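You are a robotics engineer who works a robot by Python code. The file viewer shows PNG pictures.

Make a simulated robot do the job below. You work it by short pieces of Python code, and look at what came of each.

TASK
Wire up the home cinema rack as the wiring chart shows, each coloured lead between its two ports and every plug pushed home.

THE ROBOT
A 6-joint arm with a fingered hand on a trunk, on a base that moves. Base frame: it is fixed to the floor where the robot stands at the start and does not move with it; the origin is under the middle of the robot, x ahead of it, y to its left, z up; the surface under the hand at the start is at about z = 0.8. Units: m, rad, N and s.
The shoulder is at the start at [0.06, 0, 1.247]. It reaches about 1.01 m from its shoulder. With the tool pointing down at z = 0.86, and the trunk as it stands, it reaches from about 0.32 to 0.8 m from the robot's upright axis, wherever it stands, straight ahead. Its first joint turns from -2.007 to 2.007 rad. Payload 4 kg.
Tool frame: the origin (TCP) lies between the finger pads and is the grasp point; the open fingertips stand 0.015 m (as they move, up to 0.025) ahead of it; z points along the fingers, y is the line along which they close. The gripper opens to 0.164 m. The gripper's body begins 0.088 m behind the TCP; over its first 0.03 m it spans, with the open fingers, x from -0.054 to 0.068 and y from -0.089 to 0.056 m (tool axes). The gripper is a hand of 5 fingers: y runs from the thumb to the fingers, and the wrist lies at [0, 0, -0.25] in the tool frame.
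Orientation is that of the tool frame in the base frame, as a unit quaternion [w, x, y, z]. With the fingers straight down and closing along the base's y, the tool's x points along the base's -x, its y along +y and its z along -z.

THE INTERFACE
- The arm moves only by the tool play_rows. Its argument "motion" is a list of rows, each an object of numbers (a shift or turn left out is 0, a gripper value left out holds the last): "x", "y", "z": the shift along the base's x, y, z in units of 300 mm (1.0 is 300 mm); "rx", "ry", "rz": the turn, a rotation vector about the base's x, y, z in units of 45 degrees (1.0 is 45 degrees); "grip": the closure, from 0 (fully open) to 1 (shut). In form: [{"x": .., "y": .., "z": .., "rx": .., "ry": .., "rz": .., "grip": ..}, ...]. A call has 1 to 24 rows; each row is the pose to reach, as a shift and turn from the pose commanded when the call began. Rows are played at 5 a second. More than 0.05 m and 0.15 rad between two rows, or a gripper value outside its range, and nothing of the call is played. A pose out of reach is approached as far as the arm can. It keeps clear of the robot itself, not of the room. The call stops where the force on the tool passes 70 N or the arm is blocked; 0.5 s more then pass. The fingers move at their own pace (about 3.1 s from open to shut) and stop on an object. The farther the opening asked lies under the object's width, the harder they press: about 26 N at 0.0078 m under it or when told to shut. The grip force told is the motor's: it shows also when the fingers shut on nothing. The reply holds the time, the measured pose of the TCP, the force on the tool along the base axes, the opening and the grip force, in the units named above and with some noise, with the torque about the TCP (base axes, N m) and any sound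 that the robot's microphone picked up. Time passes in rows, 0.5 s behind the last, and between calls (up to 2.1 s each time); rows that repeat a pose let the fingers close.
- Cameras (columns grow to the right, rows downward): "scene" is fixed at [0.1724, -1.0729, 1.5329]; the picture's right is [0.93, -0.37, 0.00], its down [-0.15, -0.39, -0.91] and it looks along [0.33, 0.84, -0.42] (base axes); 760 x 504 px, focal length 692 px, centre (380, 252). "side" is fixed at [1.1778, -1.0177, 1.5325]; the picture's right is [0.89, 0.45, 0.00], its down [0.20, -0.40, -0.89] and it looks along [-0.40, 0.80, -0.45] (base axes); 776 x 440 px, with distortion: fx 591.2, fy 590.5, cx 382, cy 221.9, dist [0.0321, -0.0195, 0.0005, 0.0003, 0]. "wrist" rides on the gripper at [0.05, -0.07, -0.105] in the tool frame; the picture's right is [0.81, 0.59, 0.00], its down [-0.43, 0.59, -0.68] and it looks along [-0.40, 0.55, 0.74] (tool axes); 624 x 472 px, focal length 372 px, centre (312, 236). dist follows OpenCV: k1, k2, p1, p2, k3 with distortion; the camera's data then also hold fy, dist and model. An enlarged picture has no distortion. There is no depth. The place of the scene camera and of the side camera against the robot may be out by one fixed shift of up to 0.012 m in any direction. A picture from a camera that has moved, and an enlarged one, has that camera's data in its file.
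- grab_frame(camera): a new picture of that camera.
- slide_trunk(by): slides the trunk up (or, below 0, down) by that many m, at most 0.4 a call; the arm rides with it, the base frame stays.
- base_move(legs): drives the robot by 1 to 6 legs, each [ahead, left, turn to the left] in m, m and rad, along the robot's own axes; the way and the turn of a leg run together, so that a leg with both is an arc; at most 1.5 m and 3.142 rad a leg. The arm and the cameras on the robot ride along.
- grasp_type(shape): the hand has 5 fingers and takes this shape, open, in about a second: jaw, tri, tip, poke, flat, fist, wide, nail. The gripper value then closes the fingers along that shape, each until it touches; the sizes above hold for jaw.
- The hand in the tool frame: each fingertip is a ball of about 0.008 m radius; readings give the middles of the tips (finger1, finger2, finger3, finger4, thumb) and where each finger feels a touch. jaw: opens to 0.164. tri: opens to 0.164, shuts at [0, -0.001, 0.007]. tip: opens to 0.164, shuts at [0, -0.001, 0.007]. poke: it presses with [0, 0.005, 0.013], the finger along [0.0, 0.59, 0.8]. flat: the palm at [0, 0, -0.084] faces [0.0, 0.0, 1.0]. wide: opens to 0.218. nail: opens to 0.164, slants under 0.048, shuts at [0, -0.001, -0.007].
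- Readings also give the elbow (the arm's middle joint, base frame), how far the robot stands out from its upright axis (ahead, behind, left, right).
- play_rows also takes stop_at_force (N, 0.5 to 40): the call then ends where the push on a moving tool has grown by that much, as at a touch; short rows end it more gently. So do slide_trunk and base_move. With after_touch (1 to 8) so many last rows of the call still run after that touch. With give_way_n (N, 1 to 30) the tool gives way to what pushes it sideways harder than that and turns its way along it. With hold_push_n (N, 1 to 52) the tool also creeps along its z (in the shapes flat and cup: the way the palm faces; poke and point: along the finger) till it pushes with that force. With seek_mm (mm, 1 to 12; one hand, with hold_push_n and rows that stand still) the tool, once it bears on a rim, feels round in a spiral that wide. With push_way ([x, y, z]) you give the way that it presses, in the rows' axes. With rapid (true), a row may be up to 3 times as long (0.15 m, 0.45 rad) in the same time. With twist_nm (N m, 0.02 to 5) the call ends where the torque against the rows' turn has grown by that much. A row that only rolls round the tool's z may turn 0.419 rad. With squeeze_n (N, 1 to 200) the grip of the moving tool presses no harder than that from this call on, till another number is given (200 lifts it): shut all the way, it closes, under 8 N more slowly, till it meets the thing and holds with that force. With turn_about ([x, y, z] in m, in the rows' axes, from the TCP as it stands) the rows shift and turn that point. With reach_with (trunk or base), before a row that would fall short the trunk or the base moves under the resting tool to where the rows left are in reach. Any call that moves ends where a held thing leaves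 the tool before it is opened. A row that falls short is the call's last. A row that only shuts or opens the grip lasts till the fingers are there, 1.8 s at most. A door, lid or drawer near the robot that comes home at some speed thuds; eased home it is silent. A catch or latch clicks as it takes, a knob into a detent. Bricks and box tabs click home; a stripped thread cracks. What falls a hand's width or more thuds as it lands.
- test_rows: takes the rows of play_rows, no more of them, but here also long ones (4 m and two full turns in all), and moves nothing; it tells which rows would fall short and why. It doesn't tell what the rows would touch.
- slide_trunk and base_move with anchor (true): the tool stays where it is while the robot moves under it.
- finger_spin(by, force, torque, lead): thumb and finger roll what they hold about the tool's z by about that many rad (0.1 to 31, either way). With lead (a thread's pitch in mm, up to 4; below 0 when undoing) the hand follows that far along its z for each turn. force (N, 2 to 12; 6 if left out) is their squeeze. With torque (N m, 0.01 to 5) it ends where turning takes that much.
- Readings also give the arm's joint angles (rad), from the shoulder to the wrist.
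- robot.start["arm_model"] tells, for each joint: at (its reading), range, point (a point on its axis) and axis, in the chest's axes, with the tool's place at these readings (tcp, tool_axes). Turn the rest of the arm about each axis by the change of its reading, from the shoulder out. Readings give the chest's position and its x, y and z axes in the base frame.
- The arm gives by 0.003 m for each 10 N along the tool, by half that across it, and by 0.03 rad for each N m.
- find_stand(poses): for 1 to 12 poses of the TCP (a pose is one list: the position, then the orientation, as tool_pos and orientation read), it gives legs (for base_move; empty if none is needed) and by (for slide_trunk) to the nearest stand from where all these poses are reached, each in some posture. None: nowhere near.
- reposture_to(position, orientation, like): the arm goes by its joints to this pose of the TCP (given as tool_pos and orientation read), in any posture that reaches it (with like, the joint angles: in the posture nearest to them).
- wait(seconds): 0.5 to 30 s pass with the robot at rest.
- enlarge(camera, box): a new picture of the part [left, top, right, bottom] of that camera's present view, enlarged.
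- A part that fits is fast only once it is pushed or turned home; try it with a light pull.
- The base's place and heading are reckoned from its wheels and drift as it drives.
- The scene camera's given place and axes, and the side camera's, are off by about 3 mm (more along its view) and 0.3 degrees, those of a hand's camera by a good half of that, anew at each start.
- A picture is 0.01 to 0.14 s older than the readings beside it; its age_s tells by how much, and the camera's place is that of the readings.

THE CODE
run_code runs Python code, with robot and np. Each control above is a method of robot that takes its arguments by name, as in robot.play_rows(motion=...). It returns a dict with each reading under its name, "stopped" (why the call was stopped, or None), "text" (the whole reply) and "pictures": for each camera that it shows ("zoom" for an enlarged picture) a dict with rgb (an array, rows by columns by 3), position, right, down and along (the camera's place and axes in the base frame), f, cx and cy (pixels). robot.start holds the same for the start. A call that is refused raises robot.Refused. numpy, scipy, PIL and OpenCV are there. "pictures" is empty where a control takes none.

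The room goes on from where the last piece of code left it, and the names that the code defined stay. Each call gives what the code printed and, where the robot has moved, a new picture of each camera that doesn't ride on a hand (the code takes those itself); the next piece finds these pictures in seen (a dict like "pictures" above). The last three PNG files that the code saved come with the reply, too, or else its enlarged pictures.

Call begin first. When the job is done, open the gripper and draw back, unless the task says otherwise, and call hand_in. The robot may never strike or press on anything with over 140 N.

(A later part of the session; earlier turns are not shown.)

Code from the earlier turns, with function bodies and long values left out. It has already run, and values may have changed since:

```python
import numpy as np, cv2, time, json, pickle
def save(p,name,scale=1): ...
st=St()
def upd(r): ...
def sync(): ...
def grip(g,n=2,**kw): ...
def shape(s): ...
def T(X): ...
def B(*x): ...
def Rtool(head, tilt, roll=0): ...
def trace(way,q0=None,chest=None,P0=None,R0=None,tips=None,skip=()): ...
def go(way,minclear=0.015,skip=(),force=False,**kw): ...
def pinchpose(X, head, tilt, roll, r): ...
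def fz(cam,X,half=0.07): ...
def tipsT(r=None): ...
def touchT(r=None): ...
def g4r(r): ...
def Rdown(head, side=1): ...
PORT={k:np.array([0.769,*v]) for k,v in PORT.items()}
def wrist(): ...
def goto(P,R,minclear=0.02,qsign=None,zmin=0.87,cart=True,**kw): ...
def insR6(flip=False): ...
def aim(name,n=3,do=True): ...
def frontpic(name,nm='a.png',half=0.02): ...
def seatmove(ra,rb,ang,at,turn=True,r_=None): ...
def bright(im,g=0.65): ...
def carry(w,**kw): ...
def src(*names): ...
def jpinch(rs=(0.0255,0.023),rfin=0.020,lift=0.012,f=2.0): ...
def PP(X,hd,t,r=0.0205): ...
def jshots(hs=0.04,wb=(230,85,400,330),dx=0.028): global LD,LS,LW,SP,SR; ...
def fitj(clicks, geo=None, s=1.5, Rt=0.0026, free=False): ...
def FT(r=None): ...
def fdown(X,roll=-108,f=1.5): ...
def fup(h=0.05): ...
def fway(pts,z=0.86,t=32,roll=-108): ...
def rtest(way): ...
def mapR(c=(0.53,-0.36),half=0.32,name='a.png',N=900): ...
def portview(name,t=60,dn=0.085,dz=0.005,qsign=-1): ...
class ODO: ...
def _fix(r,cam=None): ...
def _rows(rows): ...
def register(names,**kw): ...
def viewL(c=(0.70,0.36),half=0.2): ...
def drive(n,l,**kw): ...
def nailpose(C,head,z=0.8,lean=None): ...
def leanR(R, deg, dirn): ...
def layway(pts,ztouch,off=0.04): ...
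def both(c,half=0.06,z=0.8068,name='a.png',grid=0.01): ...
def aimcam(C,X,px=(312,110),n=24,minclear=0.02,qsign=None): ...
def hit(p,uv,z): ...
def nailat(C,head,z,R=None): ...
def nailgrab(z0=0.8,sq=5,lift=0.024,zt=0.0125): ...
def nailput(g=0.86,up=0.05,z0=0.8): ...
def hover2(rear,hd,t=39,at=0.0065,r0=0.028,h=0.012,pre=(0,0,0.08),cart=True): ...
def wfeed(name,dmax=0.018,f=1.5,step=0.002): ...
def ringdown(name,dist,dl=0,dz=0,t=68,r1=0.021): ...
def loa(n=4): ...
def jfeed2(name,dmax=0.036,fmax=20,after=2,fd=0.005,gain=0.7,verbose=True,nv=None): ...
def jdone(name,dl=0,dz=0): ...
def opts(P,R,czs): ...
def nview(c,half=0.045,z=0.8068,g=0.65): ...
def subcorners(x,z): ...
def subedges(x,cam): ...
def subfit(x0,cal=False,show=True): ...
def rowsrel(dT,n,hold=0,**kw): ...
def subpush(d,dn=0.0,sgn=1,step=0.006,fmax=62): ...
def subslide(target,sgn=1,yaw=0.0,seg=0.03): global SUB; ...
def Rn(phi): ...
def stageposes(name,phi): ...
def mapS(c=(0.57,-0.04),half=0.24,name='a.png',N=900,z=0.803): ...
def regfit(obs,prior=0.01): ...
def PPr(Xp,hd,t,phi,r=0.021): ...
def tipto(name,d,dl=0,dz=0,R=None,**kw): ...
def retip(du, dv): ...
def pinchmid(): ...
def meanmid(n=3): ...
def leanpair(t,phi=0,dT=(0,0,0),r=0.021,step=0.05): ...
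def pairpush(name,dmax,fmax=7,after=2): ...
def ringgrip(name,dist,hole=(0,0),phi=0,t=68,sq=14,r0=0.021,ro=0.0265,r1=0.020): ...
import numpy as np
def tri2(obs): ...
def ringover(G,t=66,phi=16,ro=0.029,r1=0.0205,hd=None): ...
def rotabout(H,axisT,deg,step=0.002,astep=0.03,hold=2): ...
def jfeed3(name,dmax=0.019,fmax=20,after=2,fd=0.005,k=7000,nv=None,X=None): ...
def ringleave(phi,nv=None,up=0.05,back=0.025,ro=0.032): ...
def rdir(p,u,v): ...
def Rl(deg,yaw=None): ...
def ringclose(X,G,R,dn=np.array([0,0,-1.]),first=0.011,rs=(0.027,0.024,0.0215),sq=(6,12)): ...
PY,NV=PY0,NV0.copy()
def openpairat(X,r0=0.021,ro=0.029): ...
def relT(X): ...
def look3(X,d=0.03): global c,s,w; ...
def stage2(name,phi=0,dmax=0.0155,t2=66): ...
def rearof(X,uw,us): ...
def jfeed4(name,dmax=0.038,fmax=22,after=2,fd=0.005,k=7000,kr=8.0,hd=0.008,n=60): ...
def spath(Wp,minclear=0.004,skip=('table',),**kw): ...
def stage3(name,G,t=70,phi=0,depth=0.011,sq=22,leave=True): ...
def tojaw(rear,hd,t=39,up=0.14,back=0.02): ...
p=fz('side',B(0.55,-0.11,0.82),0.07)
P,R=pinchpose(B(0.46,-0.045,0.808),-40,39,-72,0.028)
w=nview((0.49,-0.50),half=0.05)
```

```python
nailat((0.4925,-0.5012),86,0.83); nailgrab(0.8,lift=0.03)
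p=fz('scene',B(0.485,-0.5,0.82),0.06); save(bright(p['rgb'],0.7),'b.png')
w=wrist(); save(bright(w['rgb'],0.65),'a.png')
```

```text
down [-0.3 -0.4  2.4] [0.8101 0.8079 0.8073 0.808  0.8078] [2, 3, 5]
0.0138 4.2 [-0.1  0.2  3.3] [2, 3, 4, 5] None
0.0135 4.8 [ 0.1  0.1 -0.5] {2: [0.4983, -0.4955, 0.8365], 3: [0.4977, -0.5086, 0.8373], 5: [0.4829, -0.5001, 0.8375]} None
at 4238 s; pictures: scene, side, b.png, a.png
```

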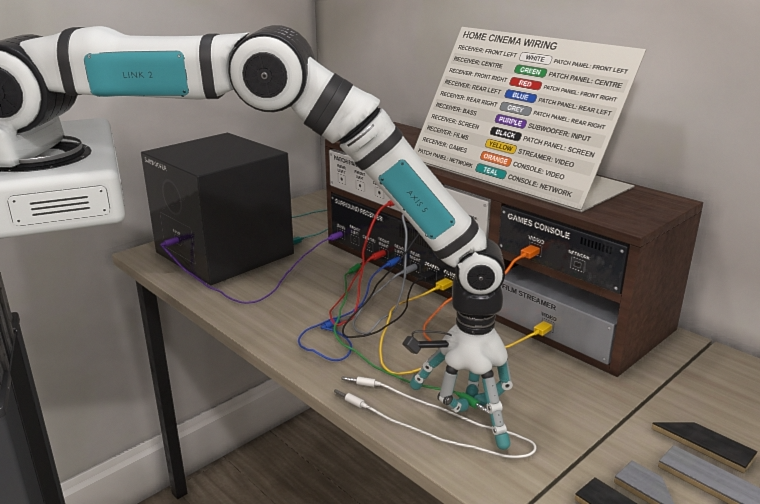

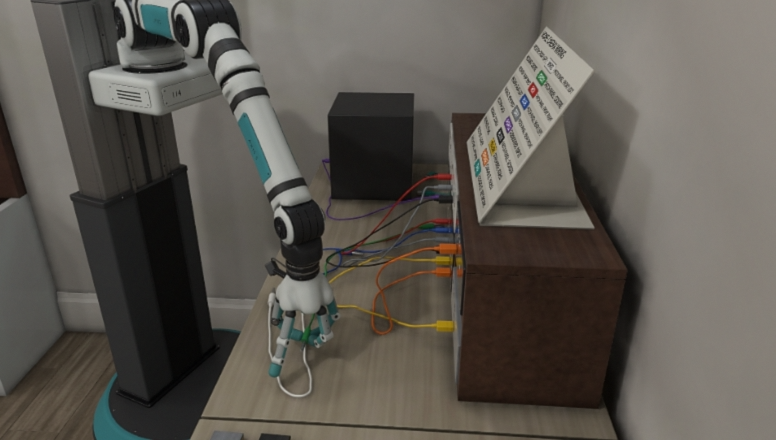

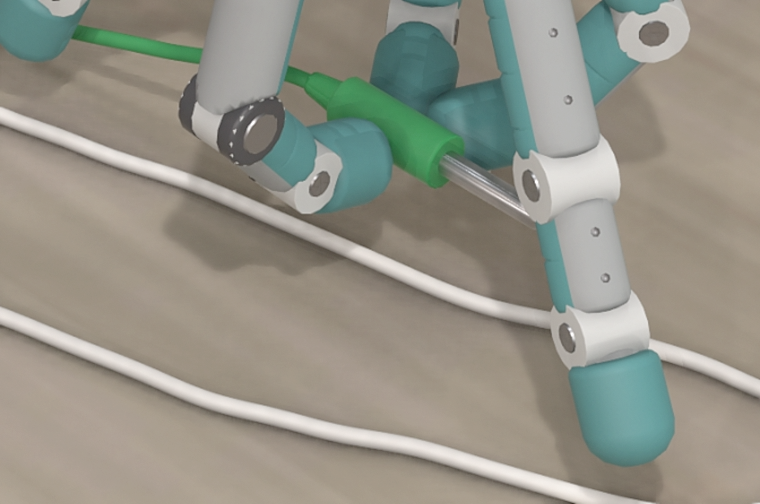

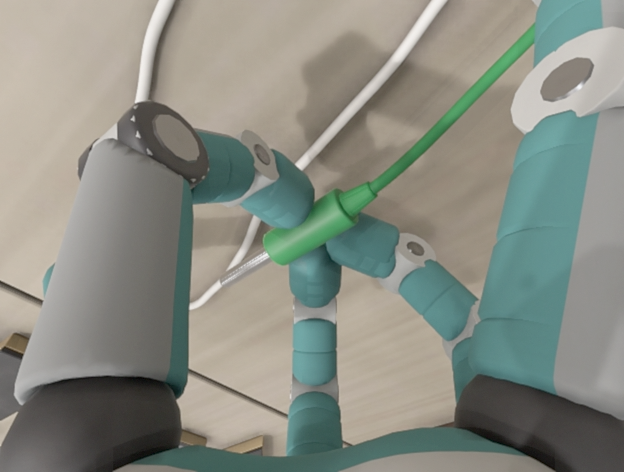

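```python
upd(robot.play_rows(motion=[{'grip':1.0}]*2,squeeze_n=9))
Wp=[(B(0.44,-0.42,0.90),Rdown(84)),(B(0.395,-0.27,1.0),leanR(Rdown(80),10,160)),(B(0.39,-0.10,1.13),leanR(Rdown(80),16,170)),(B(0.40,0.06,1.22),leanR(Rdown(85),16,185))]
for i in range(1,5):
    tr=trace(Wp[:i],skip=('table',)); print(np.round(tr['q'],2),tr['margin'],tr['maxstep'],tr['err'],tr['clear'])
t_=rtest(Wp); print(t_)
if 'every row is in reach' in t_: spath(Wp,step=0.012,hold=0); robot.wait(seconds=1)
```

```text
[ 0.42  1.02  0.    1.62 -0.    0.49 -0.69] 0.76 0.13 0.0 {}
[ 0.22  0.66  0.    2.04 -0.08  0.62 -0.36] 0.53 0.13 0.0 {}
[-0.17  0.27  0.    2.22 -0.02  0.93 -0.02] 0.34 0.13 0.0 {}
[-0.6   0.12  0.    2.13  0.04  1.17  0.29] 0.25 0.13 0.0 {}
every row is in reach
fingertips at the last pose, as now bent (base frame): [[0.298, 0.279, 1.217], [0.363, 0.211, 1.222], [0.368, 0.198, 1.222], [0.351, 0.097, 1.229], [0.342, 0.198, 1.229]]
[ 0.2 -0.2 -0.5] [2, 3, 5]  | [ 0.6  0.3 -0.5] [2, 3, 5]  | [-0.1  0.4 -1. ] [2, 3, 5]  | [-1.2  0.6  0.2] [2, 3, 5]  |
at 4254 s; pictures: scene, side
```

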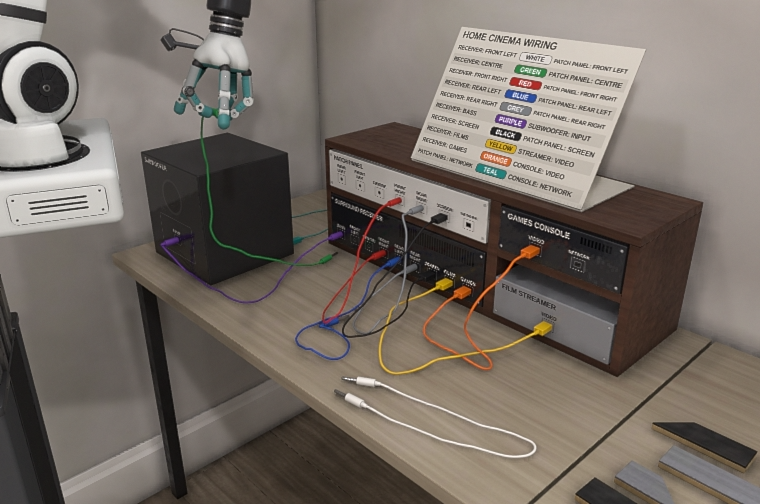

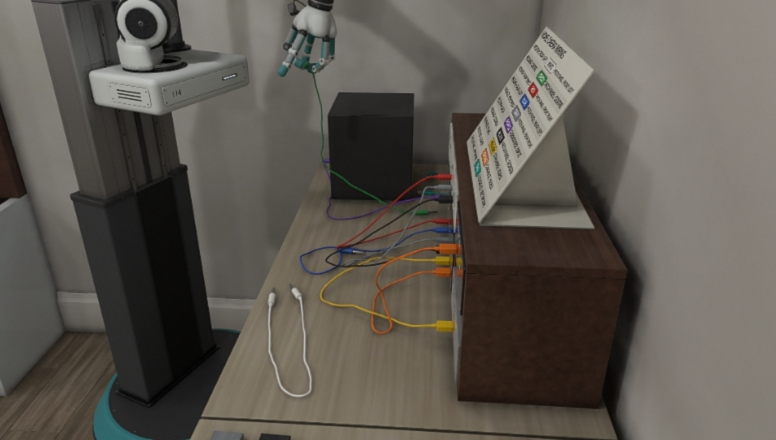

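```python
Wp=[(B(0.405,-0.03,1.25),leanR(Rdown(85),12,175)),(B(0.41,-0.07,1.28),leanR(Rdown(85),8,170))]
tr=trace(Wp); print(tr); t_=rtest(Wp); print(t_)
if 'every row is in reach' in t_: spath(Wp,step=0.008,hold=0); robot.wait(seconds=1)
both((0.62,0.06),0.12,grid=0.02)
```

```text
{'q': array([-0.24, -0.05,  0.  ,  2.14,  0.01,  1.19, -0.05]), 'margin': 0.22, 'maxstep': 0.05, 'err': 0.0, 'clear': {}}
every row is in reach
fingertips at the last pose, as now bent (base frame): [[0.356, 0.16, 1.277], [0.419, 0.093, 1.284], [0.423, 0.08, 1.284], [0.405, -0.018, 1.277], [0.397, 0.079, 1.287]]
[-0.4  0.1  0.6] [2, 3, 5]  | [-0.2 -0.1  0.1] [2, 3, 5]  |
at 4259 s; pictures: scene, side, a.png
```

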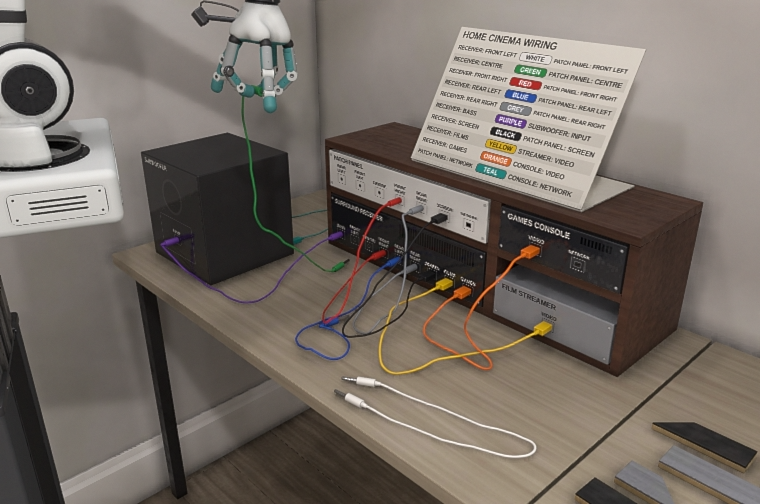

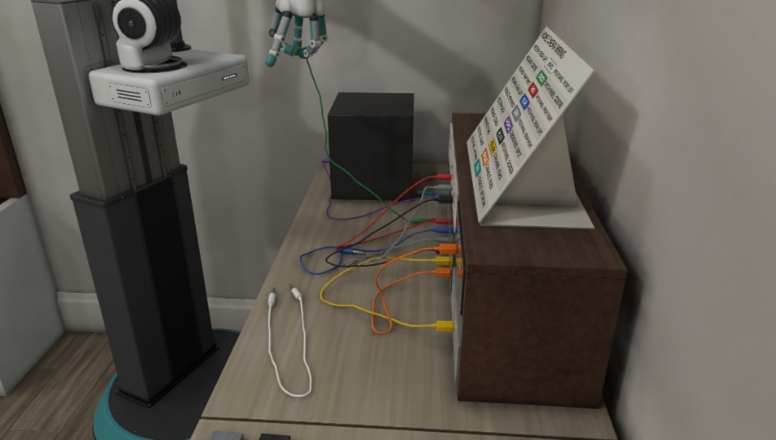

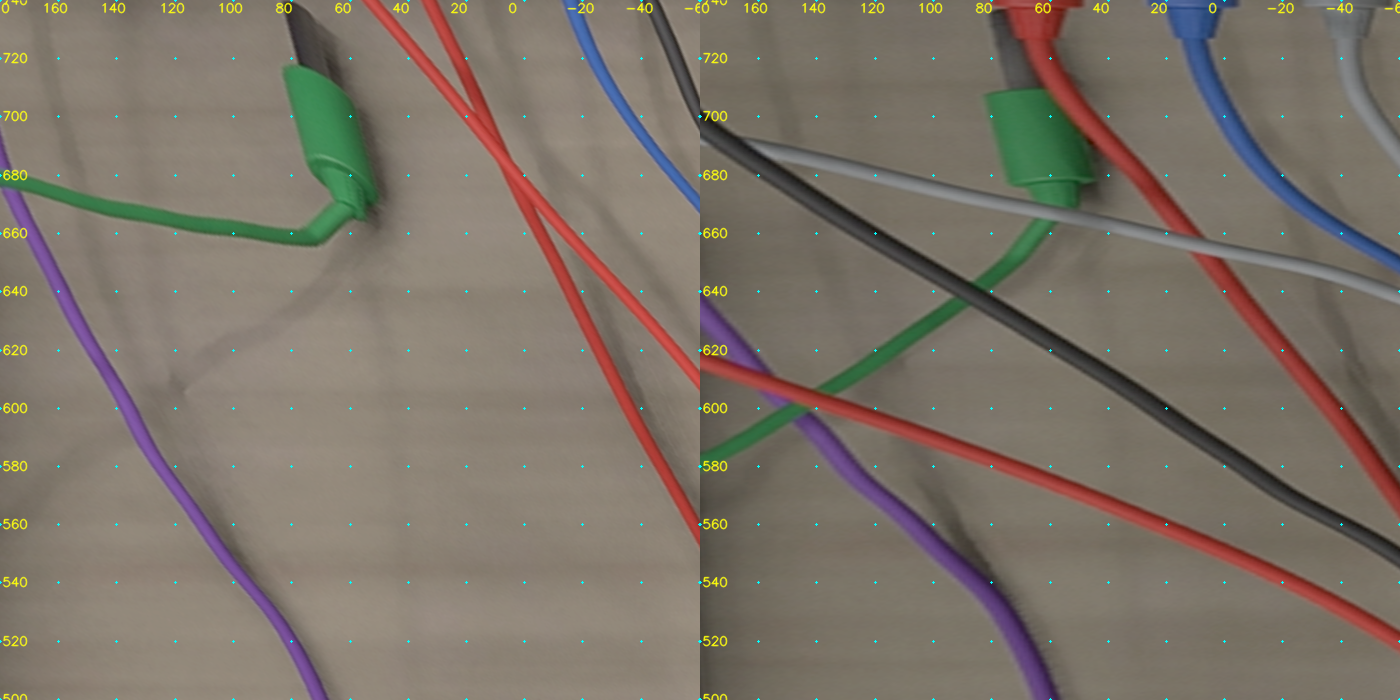

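```python
Wp=[(B(0.41,0.02,1.18),leanR(Rdown(85),10,180)),(B(0.405,0.07,1.06),leanR(Rdown(88),10,180)),(B(0.40,0.05,0.97),leanR(Rdown(92),10,182)),(B(0.405,0.0,0.91),leanR(Rdown(100),10,190)),(B(0.43,-0.05,0.86),leanR(Rdown(115),10,205))]
tr=trace(Wp); print(tr); t_=rtest(Wp); print(t_)
if 'every row is in reach' in t_: spath(Wp,step=0.01,hold=0); robot.wait(seconds=1)
```

```text
{'q': array([-0.36,  0.99,  0.  ,  2.01, -0.26,  0.31, -0.2 ]), 'margin': 0.26, 'maxstep': 0.05, 'err': 0.0, 'clear': {'table': (0.052, 'tip'), 'sub': (0.044, 'tip')}}
every row is in reach
fingertips at the last pose, as now bent (base frame): [[0.336, 0.149, 0.857], [0.424, 0.122, 0.863], [0.435, 0.113, 0.863], [0.468, 0.02, 0.859], [0.412, 0.1, 0.867]]
[ 0.4 -0.1  0.4] [2, 3, 5]  | [0.1 1.4 0.6] [2, 3, 5]  | [ 0.7 -0.3 -0.4] [2, 3, 5]  | [ 0.1  0.1 -0.3] [2, 3, 5]  | [ 0.6 -0.6 -0.1] [2, 3, 5]  |
at 4274 s; pictures: scene, side
```

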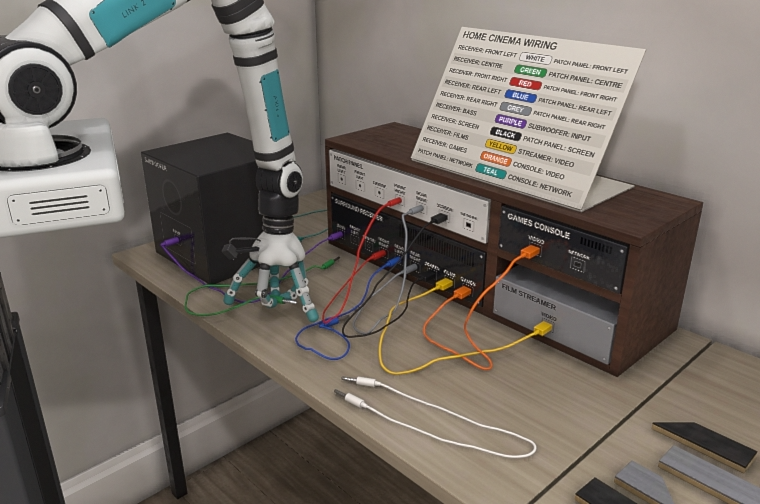

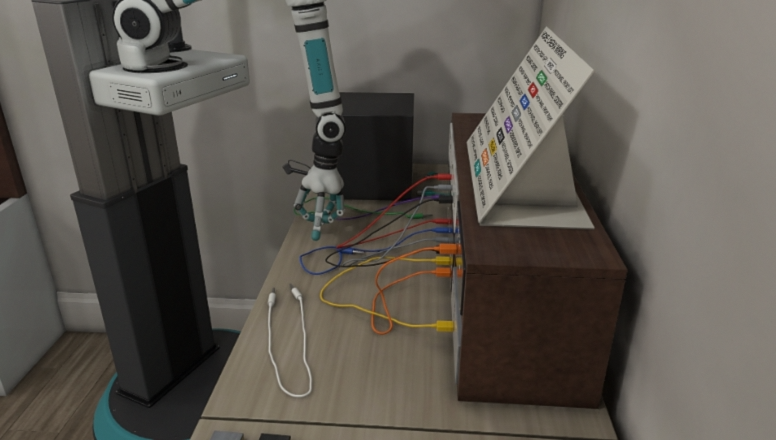

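```python
spath([(B(0.46,-0.035,0.84),leanR(Rdown(115),12,205))],step=0.006,hold=1); nailput(up=0.07)
go([(B(0.47,-0.2,1.06),Rdown(115))],step=0.03,hold=2)
both((0.55,0.04),0.2,grid=0.02)
```

```text
[ 0.4 -0.1  0.4] [2, 3, 5]  | 
down [ 0.3 -0.3  2.3] [0.8109 0.8139 0.8137 0.8118 0.8192] [2, 3, 5]
0.0236 [] None
[]
at 4289 s; pictures: scene, side, a.png
```

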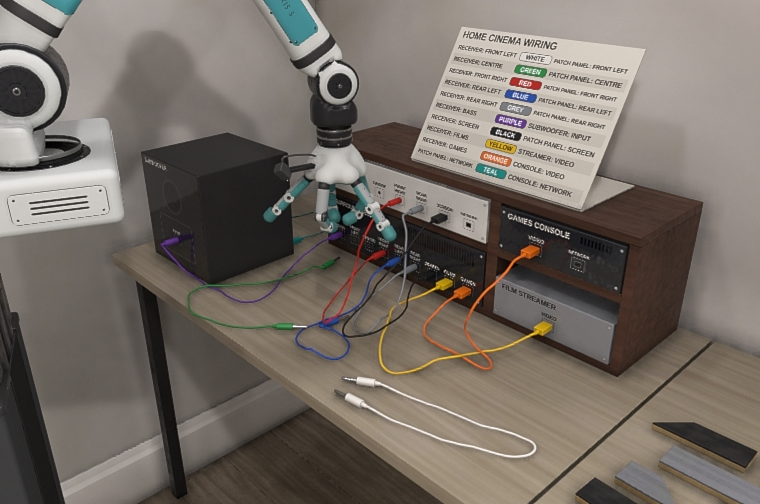

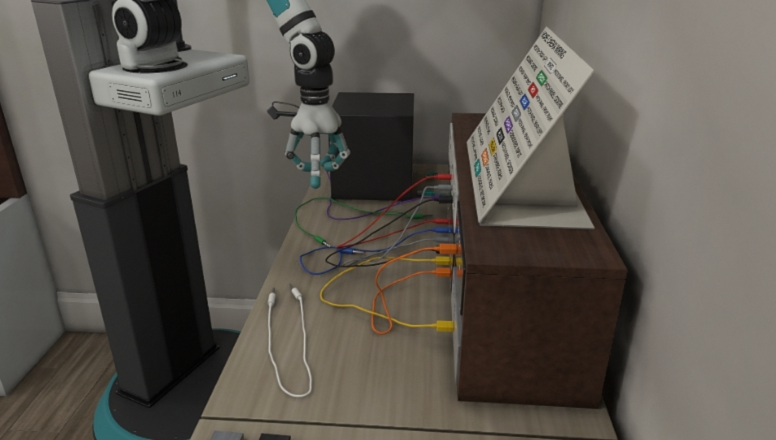

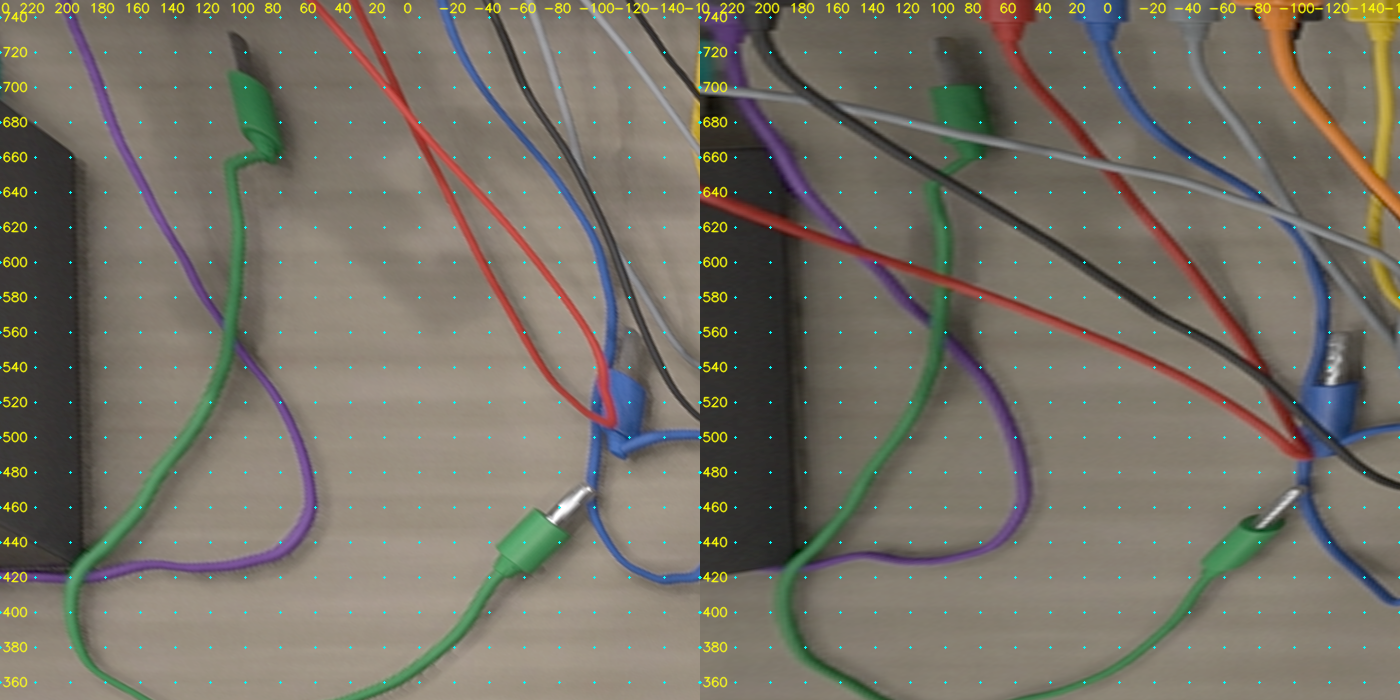

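```python
shape('jaw'); grip(g4r(0.028),2,squeeze_n=200)
P,R=pinchpose(B(0.675,0.088,0.808),10,37,-72,0.028)
goto(B(0.57,0.04,0.99),R,qsign=-1,cart=False,zmin=0.97)
print(trace([(P+[0,0,0.08],R),(P,R)],skip=('table',)))
hover2((0.669,0.087),10,t=37,h=0.018)
```

```text
{'q': array([-0.56,  1.27,  0.  ,  1.61,  0.01, -0.39,  1.88]), 'margin': 0.36, 'maxstep': 0.07, 'err': 0.0, 'clear': {'sub': (0.025, 'cam'), 'rack': (0.04, 'knuckle'), 'pl_rBASS': (0.025, 'tip'), 'pl_rFR': (0.043, 'knuckle')}}
[0.677  0.087  0.8259] [-0.559, 1.218, 0.0, 1.651, 0.014, -0.375, 1.869]
at 4303 s; pictures: scene, side, a.png
```

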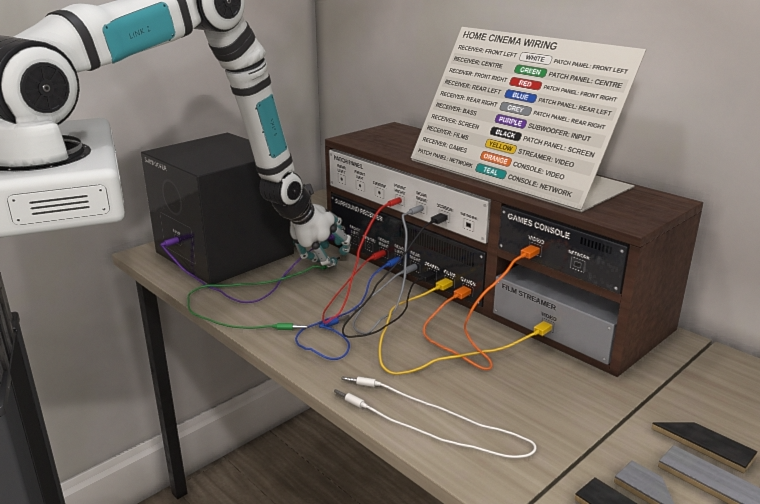

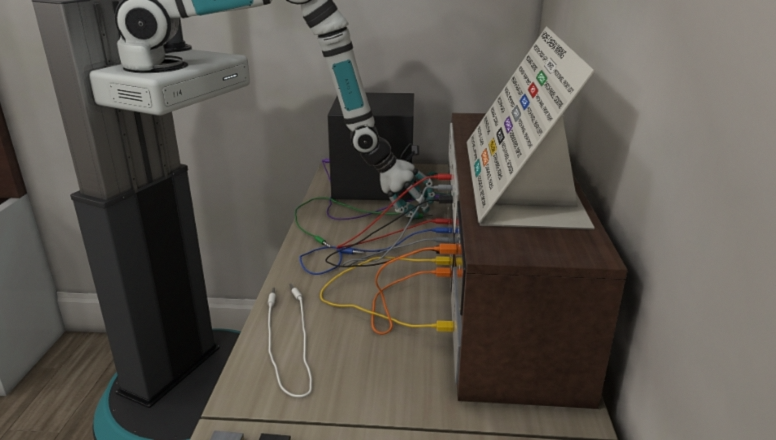

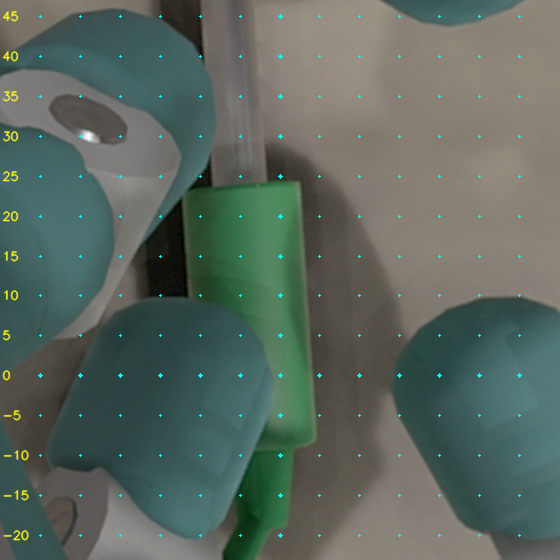

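```python
seatmove(-0.0084,0.0028,3.5,0.0065); jpinch(rs=(0.0255,),rfin=0.021,lift=0.008)
X=PORT['rC']
Wc=[PP((0.672,0.075,0.84),8,38,0.021),PP((0.688,0.03,0.85),0,39,0.021),PP((X[0]-0.082,X[1],X[2]+0.003),PY,39,0.021)]
tr=trace(Wc); print(tr)
assert tr['margin']>0.05 and all(v[0]>0.008 for v in tr['clear'].values())
for p in Wc: carry([p],hold=1,step=0.008); print(FT().round(1),list(touchT()))
robot.wait(seconds=1); sync(); jshots(hs=0.045)
```

```text
[-0.9  0.1  3.9] [0.8083 0.808 ] {3: [0.6753, 0.0744, 0.7991], 4: [0.667, 0.1045, 0.7986]}
0.0255 [ 0.4 -0.2  4. ] [0.81   0.8098] {3: [0.6774, 0.0765, 0.8006], 4: [0.6708, 0.1061, 0.8013]}
lift {3: [0.6802, 0.0846, 0.8162], 4: [0.6769, 0.0974, 0.8157]} [[18.5, -7.1, 5.4], [11.7, 17.0, 5.5], [-11.5, 18.4, 6.6], [-20.1, -6.4, 6.6], [-0.7, -20.9, 6.2]]
{'q': array([-0.51,  1.18,  0.  ,  1.7 ,  0.2 , -0.42,  1.8 ]), 'margin': 0.86, 'maxstep': 0.07, 'err': 0.0, 'clear': {'table': (0.021, 'tip'), 'sub': (0.03, 'cam'), 'rack': (0.039, 'knuckle'), 'pl_rRL': (0.053, 'knuckle'), 'pl_rBASS': (0.037, 'tip'), 'pl_rFR': (0.019, 'tip')}}
[ 0.2  0.1 -0.7] [3, 4]
[-0.3 -0.7 -0.7] [3, 4]
[ 0.3 -0.2  0.2] [3, 4]
at 4321 s; pictures: scene, side, a.png
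```

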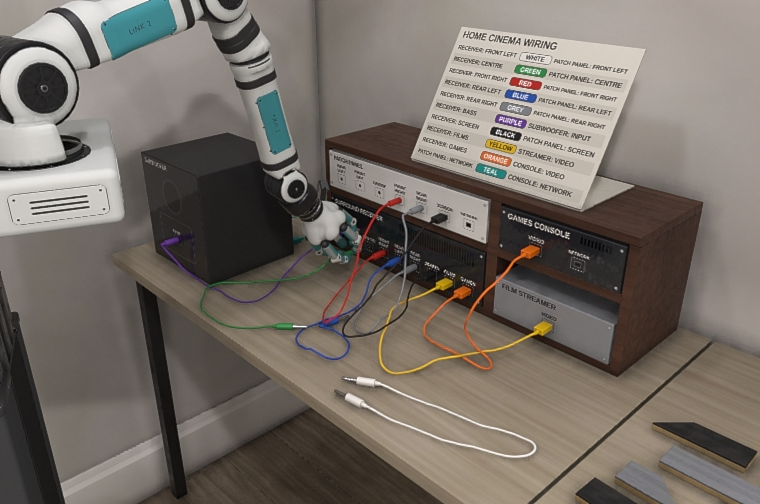

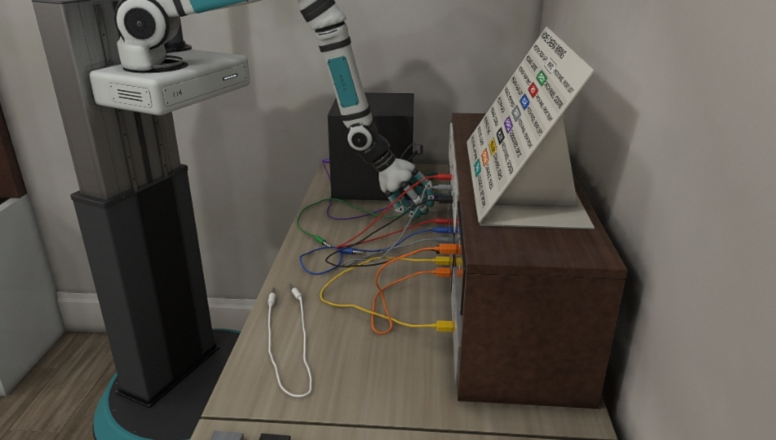

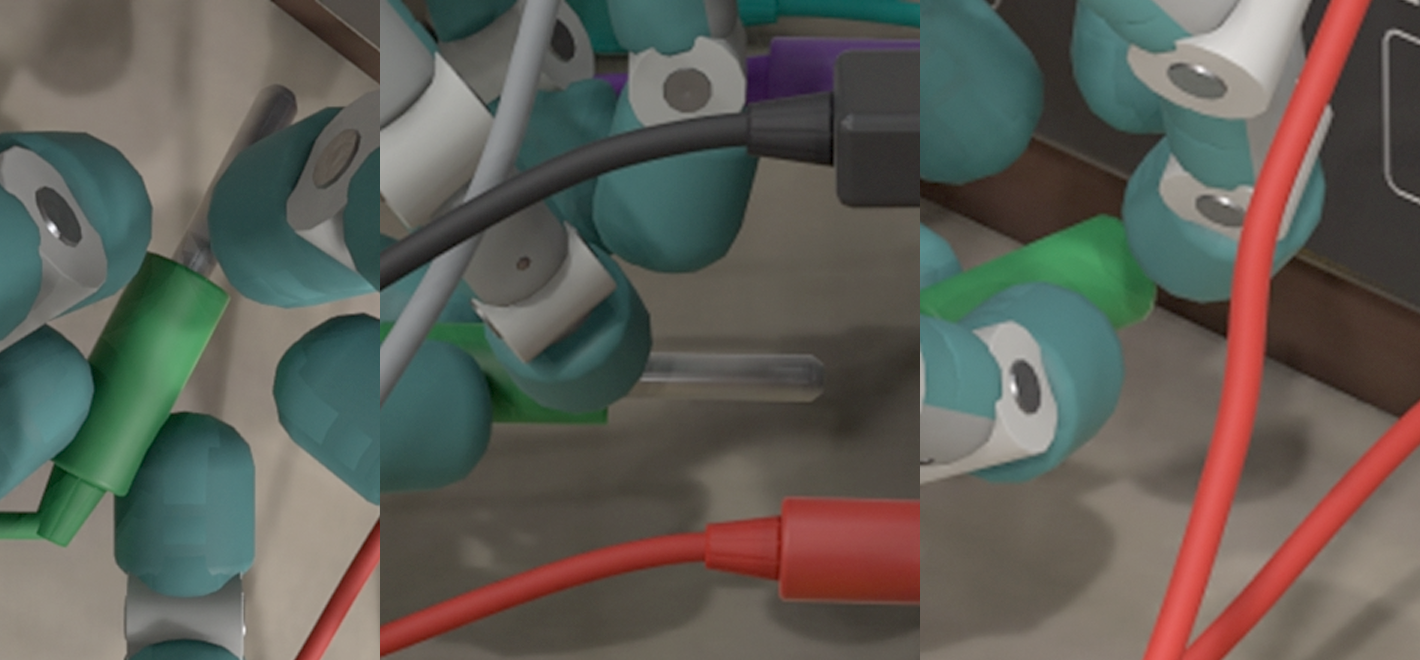

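```python
print(fitj({'w':{'T':(286,86),'f':(188,274),'r':(90,481),'e':(52,540)},'d':{'T':(826,379),'a':(660,377),'a2':(492,373)},'s':{'a':(1118,269)}}))
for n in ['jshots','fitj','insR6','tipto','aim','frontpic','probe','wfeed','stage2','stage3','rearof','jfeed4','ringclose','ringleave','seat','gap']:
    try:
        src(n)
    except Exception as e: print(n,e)
```

```text
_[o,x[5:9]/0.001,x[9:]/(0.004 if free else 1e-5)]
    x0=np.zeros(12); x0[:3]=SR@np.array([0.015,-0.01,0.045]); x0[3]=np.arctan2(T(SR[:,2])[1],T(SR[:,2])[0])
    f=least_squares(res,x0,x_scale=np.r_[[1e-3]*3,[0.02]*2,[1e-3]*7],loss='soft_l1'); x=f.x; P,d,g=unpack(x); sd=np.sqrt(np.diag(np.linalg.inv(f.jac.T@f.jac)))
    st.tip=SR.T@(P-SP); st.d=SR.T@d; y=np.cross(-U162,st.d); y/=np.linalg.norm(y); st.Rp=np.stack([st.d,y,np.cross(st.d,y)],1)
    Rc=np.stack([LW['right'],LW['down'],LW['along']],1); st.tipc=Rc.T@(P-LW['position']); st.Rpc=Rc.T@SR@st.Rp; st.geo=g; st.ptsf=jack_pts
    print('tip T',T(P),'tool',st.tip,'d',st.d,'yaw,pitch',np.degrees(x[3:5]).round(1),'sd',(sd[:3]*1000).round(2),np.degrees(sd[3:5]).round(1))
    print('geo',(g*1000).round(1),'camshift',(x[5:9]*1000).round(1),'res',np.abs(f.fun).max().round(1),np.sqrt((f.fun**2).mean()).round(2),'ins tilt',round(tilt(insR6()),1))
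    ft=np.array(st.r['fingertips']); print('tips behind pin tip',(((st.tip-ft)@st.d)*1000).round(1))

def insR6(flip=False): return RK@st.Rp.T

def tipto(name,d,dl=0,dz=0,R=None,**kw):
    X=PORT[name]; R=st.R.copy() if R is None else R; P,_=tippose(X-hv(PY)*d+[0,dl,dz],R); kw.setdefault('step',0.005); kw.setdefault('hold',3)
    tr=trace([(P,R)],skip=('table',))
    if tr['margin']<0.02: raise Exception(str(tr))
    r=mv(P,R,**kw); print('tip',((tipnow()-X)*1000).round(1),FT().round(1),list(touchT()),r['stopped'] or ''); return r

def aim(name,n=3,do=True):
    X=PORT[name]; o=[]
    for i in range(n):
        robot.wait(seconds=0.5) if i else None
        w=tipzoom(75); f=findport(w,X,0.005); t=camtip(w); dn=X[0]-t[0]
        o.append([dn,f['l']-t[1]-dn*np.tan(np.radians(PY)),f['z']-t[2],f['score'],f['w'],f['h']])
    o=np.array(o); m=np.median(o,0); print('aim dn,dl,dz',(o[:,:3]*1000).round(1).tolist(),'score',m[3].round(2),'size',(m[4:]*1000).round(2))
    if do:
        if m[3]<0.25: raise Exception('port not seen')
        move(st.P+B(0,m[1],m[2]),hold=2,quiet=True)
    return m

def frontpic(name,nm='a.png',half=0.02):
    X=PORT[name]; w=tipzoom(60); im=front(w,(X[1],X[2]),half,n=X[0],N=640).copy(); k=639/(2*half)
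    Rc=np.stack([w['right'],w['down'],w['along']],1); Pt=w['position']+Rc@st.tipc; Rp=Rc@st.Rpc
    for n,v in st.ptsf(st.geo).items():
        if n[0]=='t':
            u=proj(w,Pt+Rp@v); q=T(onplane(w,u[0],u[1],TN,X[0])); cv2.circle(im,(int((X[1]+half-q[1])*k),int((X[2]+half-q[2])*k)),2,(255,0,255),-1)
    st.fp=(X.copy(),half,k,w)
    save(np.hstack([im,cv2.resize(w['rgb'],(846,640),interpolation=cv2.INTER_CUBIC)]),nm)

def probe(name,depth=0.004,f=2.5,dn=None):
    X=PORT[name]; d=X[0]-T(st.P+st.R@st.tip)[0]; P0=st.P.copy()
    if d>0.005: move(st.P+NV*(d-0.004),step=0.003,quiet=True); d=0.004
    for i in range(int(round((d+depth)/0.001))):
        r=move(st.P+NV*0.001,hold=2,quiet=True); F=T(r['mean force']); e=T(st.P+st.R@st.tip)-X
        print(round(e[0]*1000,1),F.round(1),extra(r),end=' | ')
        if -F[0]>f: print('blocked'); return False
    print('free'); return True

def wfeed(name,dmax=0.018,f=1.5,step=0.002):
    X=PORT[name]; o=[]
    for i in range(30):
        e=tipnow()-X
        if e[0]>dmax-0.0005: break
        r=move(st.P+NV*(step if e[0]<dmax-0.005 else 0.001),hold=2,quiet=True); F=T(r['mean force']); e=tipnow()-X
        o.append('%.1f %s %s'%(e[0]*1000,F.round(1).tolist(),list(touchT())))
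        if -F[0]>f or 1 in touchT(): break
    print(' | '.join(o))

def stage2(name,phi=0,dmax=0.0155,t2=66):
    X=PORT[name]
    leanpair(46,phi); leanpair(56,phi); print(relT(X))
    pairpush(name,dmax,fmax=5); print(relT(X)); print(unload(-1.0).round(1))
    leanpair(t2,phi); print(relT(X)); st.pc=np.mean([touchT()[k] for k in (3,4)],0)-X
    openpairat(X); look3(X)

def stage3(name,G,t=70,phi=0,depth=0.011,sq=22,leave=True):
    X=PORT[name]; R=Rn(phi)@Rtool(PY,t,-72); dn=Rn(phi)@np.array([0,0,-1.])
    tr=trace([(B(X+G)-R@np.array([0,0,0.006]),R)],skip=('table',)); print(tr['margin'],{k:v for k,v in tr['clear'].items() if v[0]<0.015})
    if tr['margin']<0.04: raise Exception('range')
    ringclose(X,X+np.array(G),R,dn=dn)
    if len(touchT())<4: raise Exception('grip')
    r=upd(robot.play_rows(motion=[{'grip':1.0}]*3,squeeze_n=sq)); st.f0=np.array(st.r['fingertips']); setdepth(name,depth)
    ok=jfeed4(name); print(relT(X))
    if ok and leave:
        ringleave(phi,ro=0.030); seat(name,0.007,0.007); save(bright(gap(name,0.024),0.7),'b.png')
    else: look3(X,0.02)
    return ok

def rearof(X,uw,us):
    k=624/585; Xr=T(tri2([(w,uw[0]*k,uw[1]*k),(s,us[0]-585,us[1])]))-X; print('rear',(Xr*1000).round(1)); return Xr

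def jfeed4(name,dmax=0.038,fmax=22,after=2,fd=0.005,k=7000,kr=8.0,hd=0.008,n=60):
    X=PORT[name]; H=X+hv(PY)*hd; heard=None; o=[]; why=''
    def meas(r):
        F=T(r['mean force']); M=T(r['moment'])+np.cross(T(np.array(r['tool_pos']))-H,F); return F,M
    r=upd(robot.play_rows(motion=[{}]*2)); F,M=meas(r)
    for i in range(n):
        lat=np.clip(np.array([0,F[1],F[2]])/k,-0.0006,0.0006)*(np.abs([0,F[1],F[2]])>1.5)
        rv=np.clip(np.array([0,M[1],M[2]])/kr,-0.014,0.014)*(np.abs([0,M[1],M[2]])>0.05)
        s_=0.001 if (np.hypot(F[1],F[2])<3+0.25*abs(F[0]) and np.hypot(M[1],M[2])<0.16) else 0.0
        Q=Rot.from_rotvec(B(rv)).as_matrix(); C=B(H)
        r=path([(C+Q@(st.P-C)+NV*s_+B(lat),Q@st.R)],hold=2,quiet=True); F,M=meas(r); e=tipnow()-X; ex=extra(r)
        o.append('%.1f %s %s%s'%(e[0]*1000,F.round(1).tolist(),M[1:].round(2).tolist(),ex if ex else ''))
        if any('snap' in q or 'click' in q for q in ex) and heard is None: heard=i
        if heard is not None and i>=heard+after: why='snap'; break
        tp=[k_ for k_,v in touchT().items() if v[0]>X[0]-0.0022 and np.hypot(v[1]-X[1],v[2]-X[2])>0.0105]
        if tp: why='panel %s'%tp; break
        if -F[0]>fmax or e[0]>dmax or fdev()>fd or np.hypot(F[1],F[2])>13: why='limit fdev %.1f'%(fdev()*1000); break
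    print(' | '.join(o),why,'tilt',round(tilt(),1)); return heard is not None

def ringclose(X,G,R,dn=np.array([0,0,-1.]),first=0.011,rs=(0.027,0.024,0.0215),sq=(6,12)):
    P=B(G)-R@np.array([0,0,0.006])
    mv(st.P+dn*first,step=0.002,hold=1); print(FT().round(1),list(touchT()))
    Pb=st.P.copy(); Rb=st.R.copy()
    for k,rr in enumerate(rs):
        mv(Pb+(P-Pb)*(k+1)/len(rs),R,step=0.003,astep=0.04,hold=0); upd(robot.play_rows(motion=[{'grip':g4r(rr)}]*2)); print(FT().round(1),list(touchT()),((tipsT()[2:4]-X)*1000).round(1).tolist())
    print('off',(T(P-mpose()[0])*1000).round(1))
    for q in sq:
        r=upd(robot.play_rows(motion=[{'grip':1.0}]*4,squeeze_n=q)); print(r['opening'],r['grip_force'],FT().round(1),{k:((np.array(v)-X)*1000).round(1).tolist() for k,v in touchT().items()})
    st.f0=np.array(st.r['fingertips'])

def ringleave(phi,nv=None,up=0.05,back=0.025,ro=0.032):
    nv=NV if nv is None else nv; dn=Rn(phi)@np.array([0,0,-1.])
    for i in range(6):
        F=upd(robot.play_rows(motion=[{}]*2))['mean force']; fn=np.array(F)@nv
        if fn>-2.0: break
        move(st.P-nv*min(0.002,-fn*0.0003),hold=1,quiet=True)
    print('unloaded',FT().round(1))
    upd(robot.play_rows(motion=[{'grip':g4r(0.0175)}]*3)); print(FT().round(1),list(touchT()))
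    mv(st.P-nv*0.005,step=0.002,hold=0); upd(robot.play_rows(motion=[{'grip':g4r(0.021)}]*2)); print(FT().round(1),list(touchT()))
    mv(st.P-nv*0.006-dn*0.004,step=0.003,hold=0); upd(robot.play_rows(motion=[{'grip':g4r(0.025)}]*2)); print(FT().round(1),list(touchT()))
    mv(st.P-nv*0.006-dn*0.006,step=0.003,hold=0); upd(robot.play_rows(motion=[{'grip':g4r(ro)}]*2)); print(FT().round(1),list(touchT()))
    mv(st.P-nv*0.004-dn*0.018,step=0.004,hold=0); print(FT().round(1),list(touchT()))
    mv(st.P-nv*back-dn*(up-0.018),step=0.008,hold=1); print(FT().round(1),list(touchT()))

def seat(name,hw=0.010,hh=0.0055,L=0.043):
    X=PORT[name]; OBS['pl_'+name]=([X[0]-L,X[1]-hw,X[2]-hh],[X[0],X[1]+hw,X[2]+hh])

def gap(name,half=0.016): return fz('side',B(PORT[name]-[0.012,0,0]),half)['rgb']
at 4321 s; pictures: none, as the robot has not moved
```

```python
fitj({'w':{'T':(286,86),'f':(188,274),'r':(90,481),'e':(52,540)},'d':{'T':(826,379),'a':(660,377),'a2':(492,373)},'s':{'a':(1118,269)}})
print(T(st.P), st.r['opening'], FT(), touchT())
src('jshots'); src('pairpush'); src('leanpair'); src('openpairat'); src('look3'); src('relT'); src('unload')
a=robot.grab_frame(camera='side')['pictures']['side']['rgb']; b=robot.grab_frame(camera='wrist')['pictures']['wrist']['rgb']
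save(a,'a.png'); save(b,'b.png')
```

```text
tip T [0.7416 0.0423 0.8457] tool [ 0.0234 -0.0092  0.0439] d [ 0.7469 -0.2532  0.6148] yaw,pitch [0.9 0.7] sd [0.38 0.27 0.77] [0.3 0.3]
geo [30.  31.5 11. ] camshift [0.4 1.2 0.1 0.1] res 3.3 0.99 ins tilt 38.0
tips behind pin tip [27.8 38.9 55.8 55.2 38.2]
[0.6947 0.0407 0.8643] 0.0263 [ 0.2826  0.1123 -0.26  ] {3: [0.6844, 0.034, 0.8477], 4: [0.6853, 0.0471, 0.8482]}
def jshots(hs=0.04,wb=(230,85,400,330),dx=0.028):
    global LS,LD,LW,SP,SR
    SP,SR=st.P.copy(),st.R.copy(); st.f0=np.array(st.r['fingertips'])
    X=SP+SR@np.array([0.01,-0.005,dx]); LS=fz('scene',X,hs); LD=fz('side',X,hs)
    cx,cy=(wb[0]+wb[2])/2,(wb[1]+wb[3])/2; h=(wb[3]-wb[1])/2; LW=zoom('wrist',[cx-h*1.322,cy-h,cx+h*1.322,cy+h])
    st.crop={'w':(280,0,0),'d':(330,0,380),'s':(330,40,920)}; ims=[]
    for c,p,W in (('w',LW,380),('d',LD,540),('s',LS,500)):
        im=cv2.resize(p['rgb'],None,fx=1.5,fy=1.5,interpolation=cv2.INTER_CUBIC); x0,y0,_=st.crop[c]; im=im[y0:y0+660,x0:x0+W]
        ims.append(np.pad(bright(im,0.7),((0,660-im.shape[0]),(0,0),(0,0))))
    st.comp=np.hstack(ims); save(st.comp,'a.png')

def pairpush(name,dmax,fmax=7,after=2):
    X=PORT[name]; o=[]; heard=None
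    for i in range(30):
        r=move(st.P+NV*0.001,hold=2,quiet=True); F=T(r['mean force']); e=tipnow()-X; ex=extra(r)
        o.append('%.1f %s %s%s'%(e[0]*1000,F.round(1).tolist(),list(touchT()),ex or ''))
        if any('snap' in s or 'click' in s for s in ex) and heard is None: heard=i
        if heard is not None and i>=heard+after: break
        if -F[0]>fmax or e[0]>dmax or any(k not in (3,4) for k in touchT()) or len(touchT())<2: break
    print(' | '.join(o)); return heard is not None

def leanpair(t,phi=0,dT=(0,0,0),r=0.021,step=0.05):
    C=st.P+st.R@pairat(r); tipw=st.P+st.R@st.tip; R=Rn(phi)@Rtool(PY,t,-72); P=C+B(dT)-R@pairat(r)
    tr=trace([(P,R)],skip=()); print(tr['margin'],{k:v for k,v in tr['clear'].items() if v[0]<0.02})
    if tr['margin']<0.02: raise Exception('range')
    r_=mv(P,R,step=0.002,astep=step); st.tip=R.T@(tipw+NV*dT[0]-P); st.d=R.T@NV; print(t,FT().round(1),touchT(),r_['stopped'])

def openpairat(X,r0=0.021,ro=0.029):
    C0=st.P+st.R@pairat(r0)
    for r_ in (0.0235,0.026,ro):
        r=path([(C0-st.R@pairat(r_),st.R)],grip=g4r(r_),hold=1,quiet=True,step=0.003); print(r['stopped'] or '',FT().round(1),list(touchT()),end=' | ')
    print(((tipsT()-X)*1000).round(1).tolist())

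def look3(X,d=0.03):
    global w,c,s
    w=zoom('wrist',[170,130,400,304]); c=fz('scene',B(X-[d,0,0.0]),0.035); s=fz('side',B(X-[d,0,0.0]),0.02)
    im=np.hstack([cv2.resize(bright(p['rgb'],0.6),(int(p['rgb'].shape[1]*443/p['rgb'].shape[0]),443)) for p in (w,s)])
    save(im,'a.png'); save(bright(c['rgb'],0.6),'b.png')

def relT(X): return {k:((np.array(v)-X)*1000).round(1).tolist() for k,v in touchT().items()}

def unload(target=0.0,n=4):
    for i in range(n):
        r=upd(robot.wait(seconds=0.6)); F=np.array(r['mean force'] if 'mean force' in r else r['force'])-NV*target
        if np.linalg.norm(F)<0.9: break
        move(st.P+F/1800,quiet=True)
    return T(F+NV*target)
at 4321 s; pictures: a.png, b.png
```

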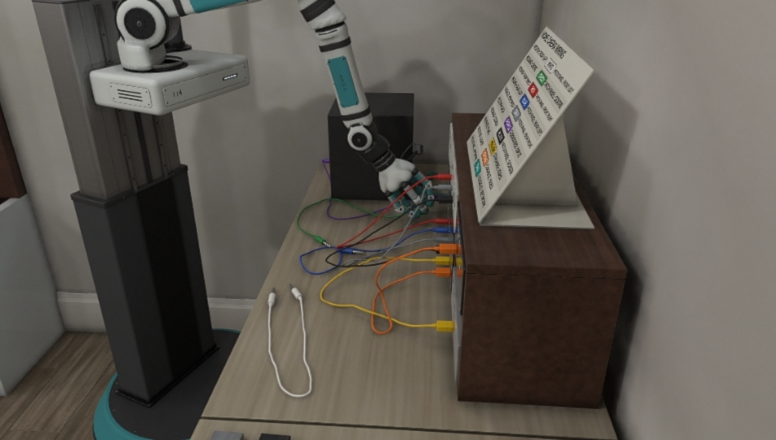

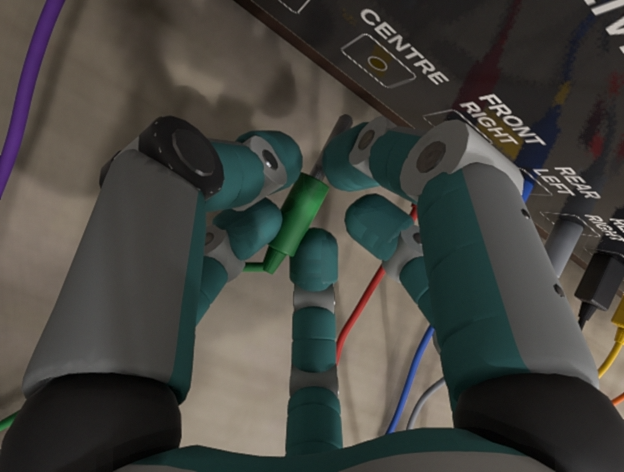

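```python
name='rC'; X=PORT[name]
Rins=Rl(-2)@insR6(); tipto(name,0.008,R=Rins); m=aim(name,n=2,do=False); frontpic(name)
```

```text
tip [-7.8  1.2 -2.1] [-0.1 -0.  -0.1] [3, 4] 
aim dn,dl,dz [[8.3, -1.2, -0.9], [8.3, -1.2, -0.8]] score 0.18 size [27.97 22.22]
at 4323 s; pictures: scene, side, a.png
```

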